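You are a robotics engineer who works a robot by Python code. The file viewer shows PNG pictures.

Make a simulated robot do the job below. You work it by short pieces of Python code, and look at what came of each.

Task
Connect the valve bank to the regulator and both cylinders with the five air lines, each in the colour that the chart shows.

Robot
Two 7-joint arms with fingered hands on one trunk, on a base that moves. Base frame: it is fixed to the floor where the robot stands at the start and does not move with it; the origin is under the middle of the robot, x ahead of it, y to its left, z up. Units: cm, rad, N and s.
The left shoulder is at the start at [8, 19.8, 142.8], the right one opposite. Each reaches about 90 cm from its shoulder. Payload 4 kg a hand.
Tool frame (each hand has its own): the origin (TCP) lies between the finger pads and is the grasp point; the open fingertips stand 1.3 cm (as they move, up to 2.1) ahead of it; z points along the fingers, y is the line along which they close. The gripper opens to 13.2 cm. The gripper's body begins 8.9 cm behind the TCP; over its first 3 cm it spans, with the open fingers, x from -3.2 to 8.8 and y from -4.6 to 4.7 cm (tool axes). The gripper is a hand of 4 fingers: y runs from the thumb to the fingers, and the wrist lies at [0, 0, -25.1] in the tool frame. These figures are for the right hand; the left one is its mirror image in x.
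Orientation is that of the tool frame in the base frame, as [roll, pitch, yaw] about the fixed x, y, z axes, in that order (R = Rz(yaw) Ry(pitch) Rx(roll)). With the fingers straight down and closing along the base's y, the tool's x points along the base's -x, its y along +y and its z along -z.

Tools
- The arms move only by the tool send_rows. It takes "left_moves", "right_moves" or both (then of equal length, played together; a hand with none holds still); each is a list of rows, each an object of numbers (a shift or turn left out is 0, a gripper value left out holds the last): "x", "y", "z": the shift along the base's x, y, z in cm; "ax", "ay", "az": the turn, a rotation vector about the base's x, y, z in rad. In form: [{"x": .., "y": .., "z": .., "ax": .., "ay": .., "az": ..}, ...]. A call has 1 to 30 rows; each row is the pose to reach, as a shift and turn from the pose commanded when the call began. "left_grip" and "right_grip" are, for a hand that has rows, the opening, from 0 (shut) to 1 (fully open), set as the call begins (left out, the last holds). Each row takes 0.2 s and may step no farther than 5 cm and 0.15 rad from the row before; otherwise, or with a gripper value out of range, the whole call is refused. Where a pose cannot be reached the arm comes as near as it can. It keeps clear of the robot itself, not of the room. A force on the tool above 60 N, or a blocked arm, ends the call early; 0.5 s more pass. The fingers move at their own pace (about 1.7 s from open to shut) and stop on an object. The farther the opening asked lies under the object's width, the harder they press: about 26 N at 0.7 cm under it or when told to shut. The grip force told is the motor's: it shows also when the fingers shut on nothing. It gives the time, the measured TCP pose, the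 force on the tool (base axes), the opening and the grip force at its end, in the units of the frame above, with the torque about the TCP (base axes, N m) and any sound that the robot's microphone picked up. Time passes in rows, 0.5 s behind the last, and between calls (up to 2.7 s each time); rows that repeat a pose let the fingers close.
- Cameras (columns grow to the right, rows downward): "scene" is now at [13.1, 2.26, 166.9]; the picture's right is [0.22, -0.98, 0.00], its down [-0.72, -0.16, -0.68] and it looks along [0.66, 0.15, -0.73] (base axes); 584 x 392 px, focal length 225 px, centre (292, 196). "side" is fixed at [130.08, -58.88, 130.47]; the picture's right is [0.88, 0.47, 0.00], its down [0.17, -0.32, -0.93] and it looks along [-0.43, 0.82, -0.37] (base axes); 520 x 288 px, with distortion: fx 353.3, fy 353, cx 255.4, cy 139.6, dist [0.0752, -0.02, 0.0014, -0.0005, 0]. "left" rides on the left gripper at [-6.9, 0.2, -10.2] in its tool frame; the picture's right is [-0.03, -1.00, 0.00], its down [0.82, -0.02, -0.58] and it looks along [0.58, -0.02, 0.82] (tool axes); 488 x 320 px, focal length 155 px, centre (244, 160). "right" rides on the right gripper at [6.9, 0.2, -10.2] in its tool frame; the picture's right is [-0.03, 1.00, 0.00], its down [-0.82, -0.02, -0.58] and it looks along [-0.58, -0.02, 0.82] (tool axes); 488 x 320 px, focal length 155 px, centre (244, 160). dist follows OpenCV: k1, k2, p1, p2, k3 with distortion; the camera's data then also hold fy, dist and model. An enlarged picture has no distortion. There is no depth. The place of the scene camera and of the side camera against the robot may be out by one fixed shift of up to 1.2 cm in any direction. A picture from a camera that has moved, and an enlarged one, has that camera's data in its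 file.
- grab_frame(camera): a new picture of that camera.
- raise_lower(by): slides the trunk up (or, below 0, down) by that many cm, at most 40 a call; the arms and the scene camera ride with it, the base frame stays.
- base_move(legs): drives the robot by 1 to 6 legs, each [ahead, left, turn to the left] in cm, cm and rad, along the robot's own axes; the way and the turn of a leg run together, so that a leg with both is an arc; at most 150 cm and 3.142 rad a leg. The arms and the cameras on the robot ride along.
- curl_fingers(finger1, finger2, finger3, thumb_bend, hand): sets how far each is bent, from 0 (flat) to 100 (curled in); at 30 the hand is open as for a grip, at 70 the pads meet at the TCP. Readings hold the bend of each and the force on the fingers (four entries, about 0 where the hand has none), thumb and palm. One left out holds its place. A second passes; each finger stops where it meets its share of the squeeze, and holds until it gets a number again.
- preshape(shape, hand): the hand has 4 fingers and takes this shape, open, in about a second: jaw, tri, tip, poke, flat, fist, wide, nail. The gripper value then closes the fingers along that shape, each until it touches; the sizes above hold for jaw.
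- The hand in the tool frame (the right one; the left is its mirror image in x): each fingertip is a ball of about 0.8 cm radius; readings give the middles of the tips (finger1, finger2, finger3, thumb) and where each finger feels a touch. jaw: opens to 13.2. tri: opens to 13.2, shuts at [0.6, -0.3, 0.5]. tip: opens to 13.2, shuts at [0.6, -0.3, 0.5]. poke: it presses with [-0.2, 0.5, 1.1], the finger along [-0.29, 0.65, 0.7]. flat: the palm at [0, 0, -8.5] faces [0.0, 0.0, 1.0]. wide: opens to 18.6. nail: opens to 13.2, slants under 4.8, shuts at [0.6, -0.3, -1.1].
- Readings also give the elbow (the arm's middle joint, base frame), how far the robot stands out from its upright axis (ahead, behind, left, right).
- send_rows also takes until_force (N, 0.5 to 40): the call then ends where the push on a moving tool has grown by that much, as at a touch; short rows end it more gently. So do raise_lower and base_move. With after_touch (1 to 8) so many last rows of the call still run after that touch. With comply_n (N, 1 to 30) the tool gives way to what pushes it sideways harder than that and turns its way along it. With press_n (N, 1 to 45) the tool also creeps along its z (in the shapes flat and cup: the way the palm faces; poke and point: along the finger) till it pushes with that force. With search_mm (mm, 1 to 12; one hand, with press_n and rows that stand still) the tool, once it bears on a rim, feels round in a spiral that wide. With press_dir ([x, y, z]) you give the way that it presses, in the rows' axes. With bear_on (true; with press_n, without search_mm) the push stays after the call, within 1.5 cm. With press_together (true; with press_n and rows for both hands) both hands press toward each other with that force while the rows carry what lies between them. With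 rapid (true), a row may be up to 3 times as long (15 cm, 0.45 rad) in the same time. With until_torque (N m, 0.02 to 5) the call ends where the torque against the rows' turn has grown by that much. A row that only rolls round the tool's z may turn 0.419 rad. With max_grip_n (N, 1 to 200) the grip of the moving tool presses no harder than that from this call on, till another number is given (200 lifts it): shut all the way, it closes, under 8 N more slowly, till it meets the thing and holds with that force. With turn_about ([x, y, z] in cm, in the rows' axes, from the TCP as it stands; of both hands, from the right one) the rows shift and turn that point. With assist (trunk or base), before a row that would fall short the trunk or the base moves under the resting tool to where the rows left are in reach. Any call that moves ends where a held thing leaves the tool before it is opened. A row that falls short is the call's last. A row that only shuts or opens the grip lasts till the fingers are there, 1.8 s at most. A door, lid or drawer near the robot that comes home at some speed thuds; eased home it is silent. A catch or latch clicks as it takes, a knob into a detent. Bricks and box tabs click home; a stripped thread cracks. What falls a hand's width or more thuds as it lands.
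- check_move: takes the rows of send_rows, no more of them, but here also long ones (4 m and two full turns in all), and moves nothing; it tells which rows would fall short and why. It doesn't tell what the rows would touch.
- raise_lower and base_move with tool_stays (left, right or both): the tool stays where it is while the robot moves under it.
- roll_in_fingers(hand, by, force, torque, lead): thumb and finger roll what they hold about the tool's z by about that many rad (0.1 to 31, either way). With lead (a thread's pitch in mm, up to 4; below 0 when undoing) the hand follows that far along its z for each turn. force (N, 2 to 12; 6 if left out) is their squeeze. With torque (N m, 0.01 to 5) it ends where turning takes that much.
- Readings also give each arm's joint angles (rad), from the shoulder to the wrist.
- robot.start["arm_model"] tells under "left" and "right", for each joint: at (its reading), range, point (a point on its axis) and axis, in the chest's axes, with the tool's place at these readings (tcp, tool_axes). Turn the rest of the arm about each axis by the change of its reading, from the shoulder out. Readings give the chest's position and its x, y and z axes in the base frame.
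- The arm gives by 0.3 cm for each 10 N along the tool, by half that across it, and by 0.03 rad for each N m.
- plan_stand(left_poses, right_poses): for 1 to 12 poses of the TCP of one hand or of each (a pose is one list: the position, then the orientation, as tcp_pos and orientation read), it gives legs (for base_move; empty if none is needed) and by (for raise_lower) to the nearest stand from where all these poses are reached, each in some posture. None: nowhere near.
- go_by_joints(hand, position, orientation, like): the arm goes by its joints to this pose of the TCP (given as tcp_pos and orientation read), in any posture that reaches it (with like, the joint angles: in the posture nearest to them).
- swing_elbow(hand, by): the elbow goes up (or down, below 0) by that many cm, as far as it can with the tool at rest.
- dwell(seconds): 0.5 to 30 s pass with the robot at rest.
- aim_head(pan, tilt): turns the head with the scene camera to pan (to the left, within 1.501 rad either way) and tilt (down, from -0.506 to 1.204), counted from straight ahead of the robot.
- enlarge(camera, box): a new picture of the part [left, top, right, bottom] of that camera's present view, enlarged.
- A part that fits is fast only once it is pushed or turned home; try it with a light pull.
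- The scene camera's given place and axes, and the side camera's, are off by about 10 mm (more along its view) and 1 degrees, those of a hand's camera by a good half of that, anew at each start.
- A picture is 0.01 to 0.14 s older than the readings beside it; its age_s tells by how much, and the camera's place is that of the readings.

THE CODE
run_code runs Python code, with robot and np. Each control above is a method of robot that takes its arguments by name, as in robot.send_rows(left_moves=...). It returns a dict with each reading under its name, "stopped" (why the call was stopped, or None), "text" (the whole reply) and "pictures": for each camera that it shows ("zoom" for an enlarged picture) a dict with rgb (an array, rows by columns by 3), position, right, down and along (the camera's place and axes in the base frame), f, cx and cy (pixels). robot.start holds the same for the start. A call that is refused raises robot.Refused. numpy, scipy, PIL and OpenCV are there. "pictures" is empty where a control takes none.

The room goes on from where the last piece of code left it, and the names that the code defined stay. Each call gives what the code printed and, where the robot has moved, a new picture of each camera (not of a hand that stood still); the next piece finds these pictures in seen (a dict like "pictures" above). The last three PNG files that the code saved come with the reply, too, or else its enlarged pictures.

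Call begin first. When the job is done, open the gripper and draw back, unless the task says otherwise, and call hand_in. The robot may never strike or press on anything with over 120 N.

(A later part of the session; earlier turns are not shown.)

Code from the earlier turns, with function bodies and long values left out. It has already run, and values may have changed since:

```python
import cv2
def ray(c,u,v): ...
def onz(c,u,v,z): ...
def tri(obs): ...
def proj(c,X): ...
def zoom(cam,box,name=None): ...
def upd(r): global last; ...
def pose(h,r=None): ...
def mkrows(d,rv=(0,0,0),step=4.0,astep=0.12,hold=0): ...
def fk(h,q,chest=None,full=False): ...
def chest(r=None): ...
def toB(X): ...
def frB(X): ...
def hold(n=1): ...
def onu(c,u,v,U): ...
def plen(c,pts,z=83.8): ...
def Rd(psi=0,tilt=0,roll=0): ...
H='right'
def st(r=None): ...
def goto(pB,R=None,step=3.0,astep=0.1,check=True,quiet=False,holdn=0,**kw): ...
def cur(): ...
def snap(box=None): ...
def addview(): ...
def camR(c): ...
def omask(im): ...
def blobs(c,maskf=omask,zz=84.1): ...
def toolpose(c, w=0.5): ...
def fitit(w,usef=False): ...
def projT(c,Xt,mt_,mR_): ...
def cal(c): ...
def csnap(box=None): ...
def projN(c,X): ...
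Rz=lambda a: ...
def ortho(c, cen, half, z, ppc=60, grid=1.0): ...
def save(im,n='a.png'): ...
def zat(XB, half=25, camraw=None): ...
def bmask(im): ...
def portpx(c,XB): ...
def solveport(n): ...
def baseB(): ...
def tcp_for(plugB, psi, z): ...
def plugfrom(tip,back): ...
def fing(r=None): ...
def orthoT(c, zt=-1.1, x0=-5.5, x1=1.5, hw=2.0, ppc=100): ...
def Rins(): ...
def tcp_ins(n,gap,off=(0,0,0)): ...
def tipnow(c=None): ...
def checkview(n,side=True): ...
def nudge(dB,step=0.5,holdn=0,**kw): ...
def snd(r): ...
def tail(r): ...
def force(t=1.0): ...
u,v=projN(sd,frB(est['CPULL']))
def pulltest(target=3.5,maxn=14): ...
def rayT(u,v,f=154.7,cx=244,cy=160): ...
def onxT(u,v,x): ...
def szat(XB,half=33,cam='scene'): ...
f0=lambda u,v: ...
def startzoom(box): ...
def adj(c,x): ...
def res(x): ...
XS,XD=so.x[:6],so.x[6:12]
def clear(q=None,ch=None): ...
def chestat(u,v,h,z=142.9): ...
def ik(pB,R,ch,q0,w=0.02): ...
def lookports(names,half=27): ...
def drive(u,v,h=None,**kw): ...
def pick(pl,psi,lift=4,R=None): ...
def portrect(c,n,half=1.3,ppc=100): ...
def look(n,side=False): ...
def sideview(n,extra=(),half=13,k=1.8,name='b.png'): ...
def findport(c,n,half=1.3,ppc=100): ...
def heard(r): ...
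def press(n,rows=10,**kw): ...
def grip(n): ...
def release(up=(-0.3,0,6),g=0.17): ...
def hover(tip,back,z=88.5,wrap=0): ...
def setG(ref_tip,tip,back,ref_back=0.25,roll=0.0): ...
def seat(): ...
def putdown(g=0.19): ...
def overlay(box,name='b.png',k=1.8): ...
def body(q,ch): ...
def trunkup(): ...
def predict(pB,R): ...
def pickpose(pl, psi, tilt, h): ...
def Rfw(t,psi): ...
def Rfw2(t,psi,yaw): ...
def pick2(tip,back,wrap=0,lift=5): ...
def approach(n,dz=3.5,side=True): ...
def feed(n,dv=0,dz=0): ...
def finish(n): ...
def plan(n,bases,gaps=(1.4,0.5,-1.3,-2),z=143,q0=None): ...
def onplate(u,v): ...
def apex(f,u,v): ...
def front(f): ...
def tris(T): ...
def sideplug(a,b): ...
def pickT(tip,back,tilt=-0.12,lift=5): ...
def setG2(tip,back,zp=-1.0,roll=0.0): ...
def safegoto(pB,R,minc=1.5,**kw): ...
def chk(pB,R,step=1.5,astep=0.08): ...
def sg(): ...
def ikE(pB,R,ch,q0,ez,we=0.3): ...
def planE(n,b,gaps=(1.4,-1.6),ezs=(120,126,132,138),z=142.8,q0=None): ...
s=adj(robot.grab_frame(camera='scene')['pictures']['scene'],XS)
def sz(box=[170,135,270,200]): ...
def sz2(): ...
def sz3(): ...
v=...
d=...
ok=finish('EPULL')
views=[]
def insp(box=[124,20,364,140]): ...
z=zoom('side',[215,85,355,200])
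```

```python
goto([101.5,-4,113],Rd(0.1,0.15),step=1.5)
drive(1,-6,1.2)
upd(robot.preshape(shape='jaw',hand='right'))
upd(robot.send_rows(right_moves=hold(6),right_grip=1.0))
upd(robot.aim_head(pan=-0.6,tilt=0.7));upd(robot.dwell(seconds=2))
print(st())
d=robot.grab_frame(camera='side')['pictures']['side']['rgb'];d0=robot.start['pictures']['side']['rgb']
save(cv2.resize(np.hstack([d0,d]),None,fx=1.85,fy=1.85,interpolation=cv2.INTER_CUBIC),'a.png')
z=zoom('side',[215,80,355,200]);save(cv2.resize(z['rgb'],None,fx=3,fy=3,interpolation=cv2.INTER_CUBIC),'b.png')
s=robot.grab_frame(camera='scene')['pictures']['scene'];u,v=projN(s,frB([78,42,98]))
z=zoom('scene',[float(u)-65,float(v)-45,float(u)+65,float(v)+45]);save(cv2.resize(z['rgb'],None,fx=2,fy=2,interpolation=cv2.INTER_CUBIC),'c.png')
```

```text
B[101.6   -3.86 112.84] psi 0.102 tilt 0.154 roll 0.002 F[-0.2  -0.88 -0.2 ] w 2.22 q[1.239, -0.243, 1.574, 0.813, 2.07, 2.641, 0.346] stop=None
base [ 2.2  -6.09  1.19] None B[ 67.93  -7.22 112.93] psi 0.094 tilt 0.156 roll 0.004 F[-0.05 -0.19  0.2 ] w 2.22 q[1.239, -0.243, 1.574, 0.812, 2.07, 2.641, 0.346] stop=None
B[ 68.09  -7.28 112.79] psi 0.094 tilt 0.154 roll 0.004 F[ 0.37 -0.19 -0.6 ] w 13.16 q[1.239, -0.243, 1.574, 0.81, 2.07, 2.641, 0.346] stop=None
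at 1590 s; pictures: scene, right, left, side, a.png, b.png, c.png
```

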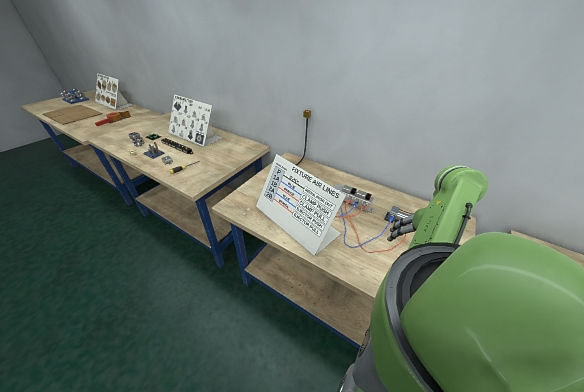

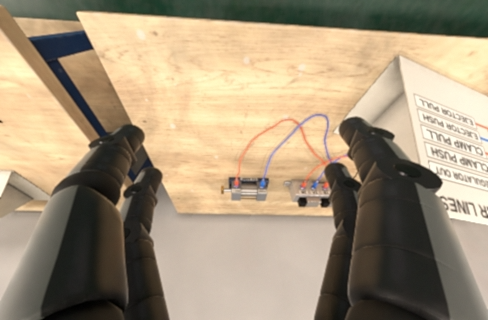

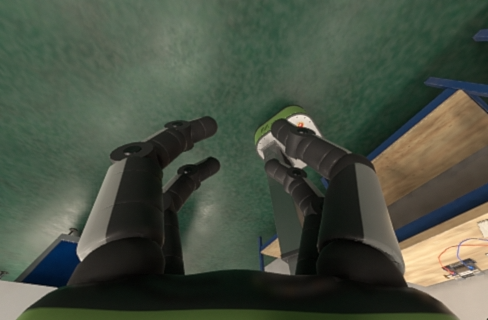

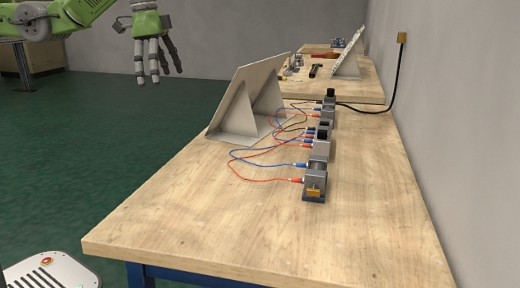

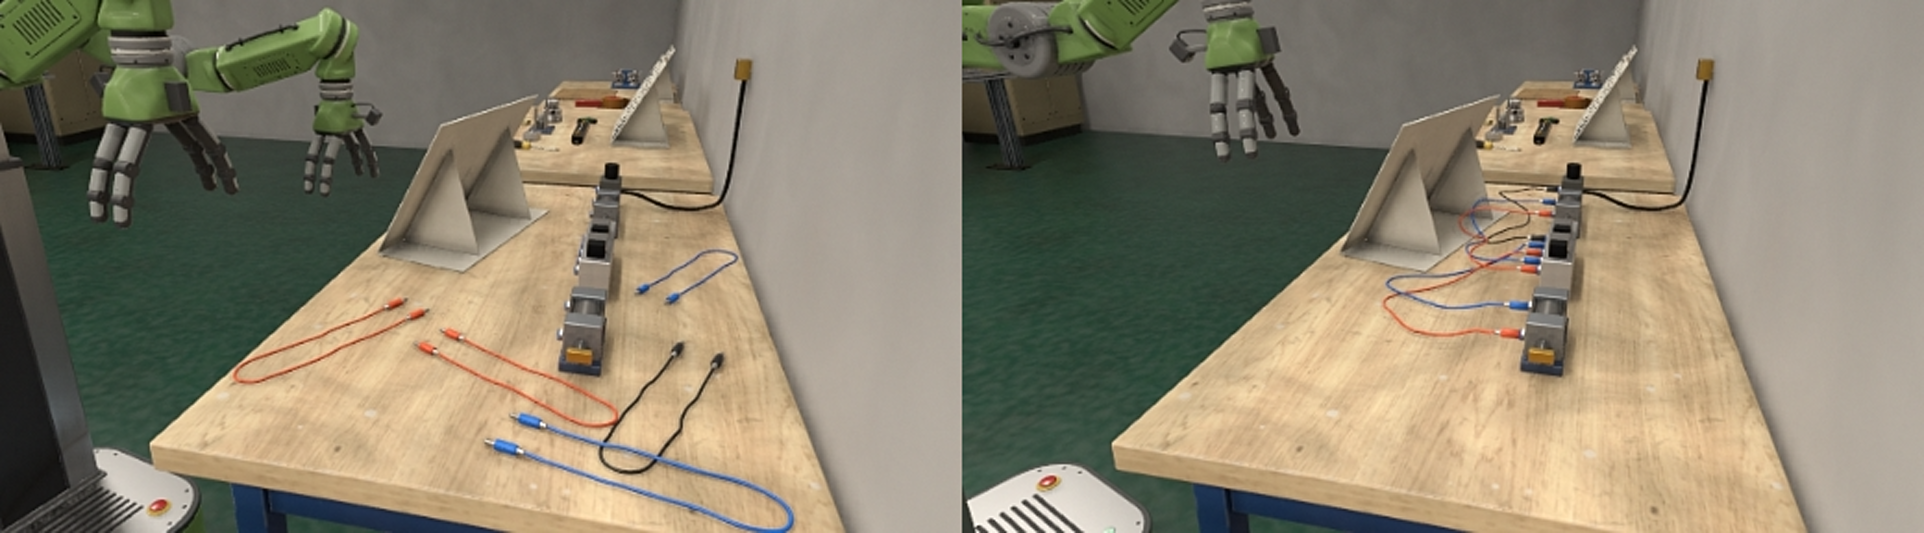

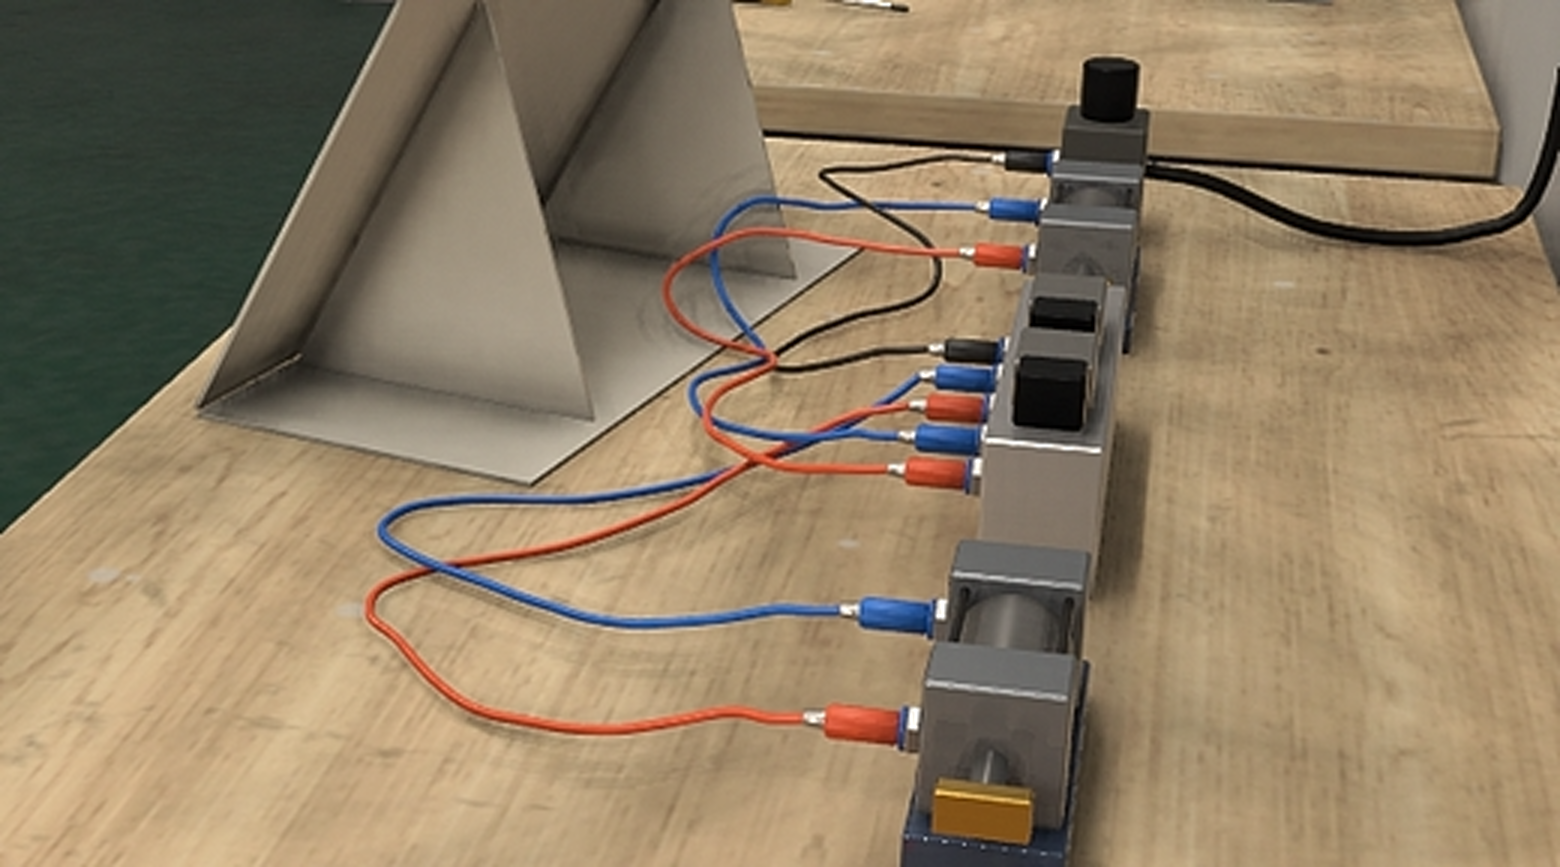

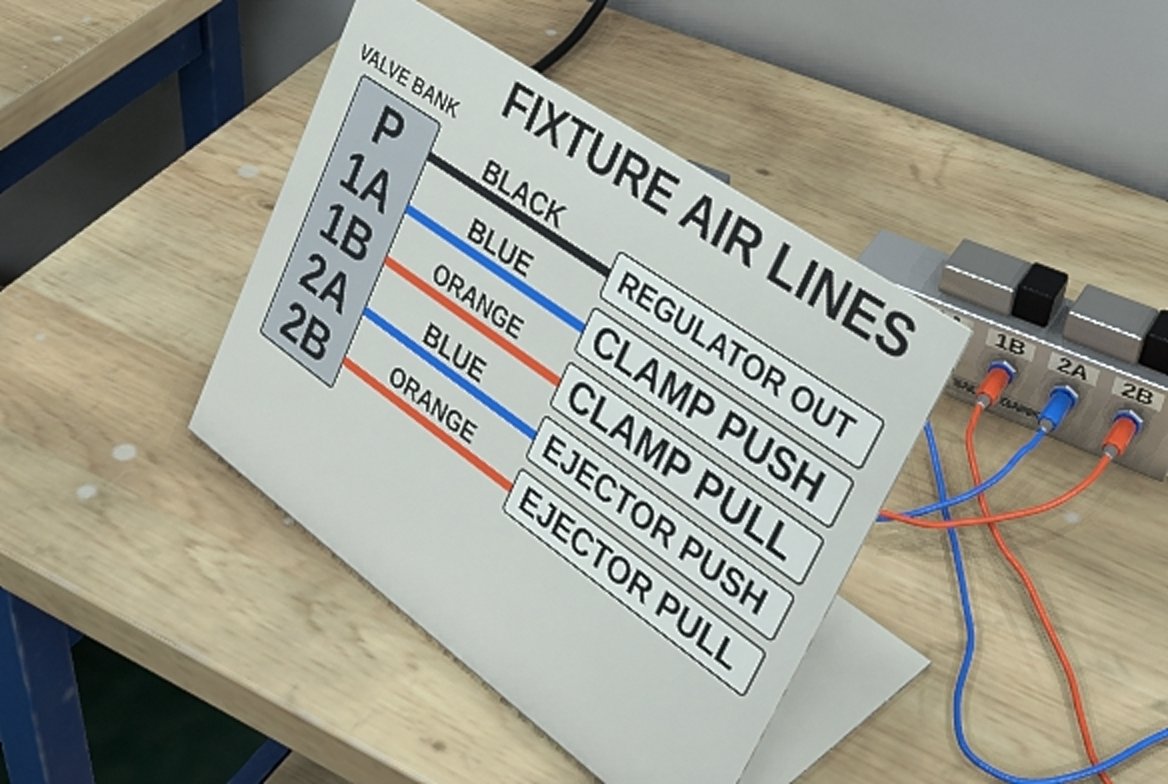

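Request:
hand_in()

```text
Handed in.
```

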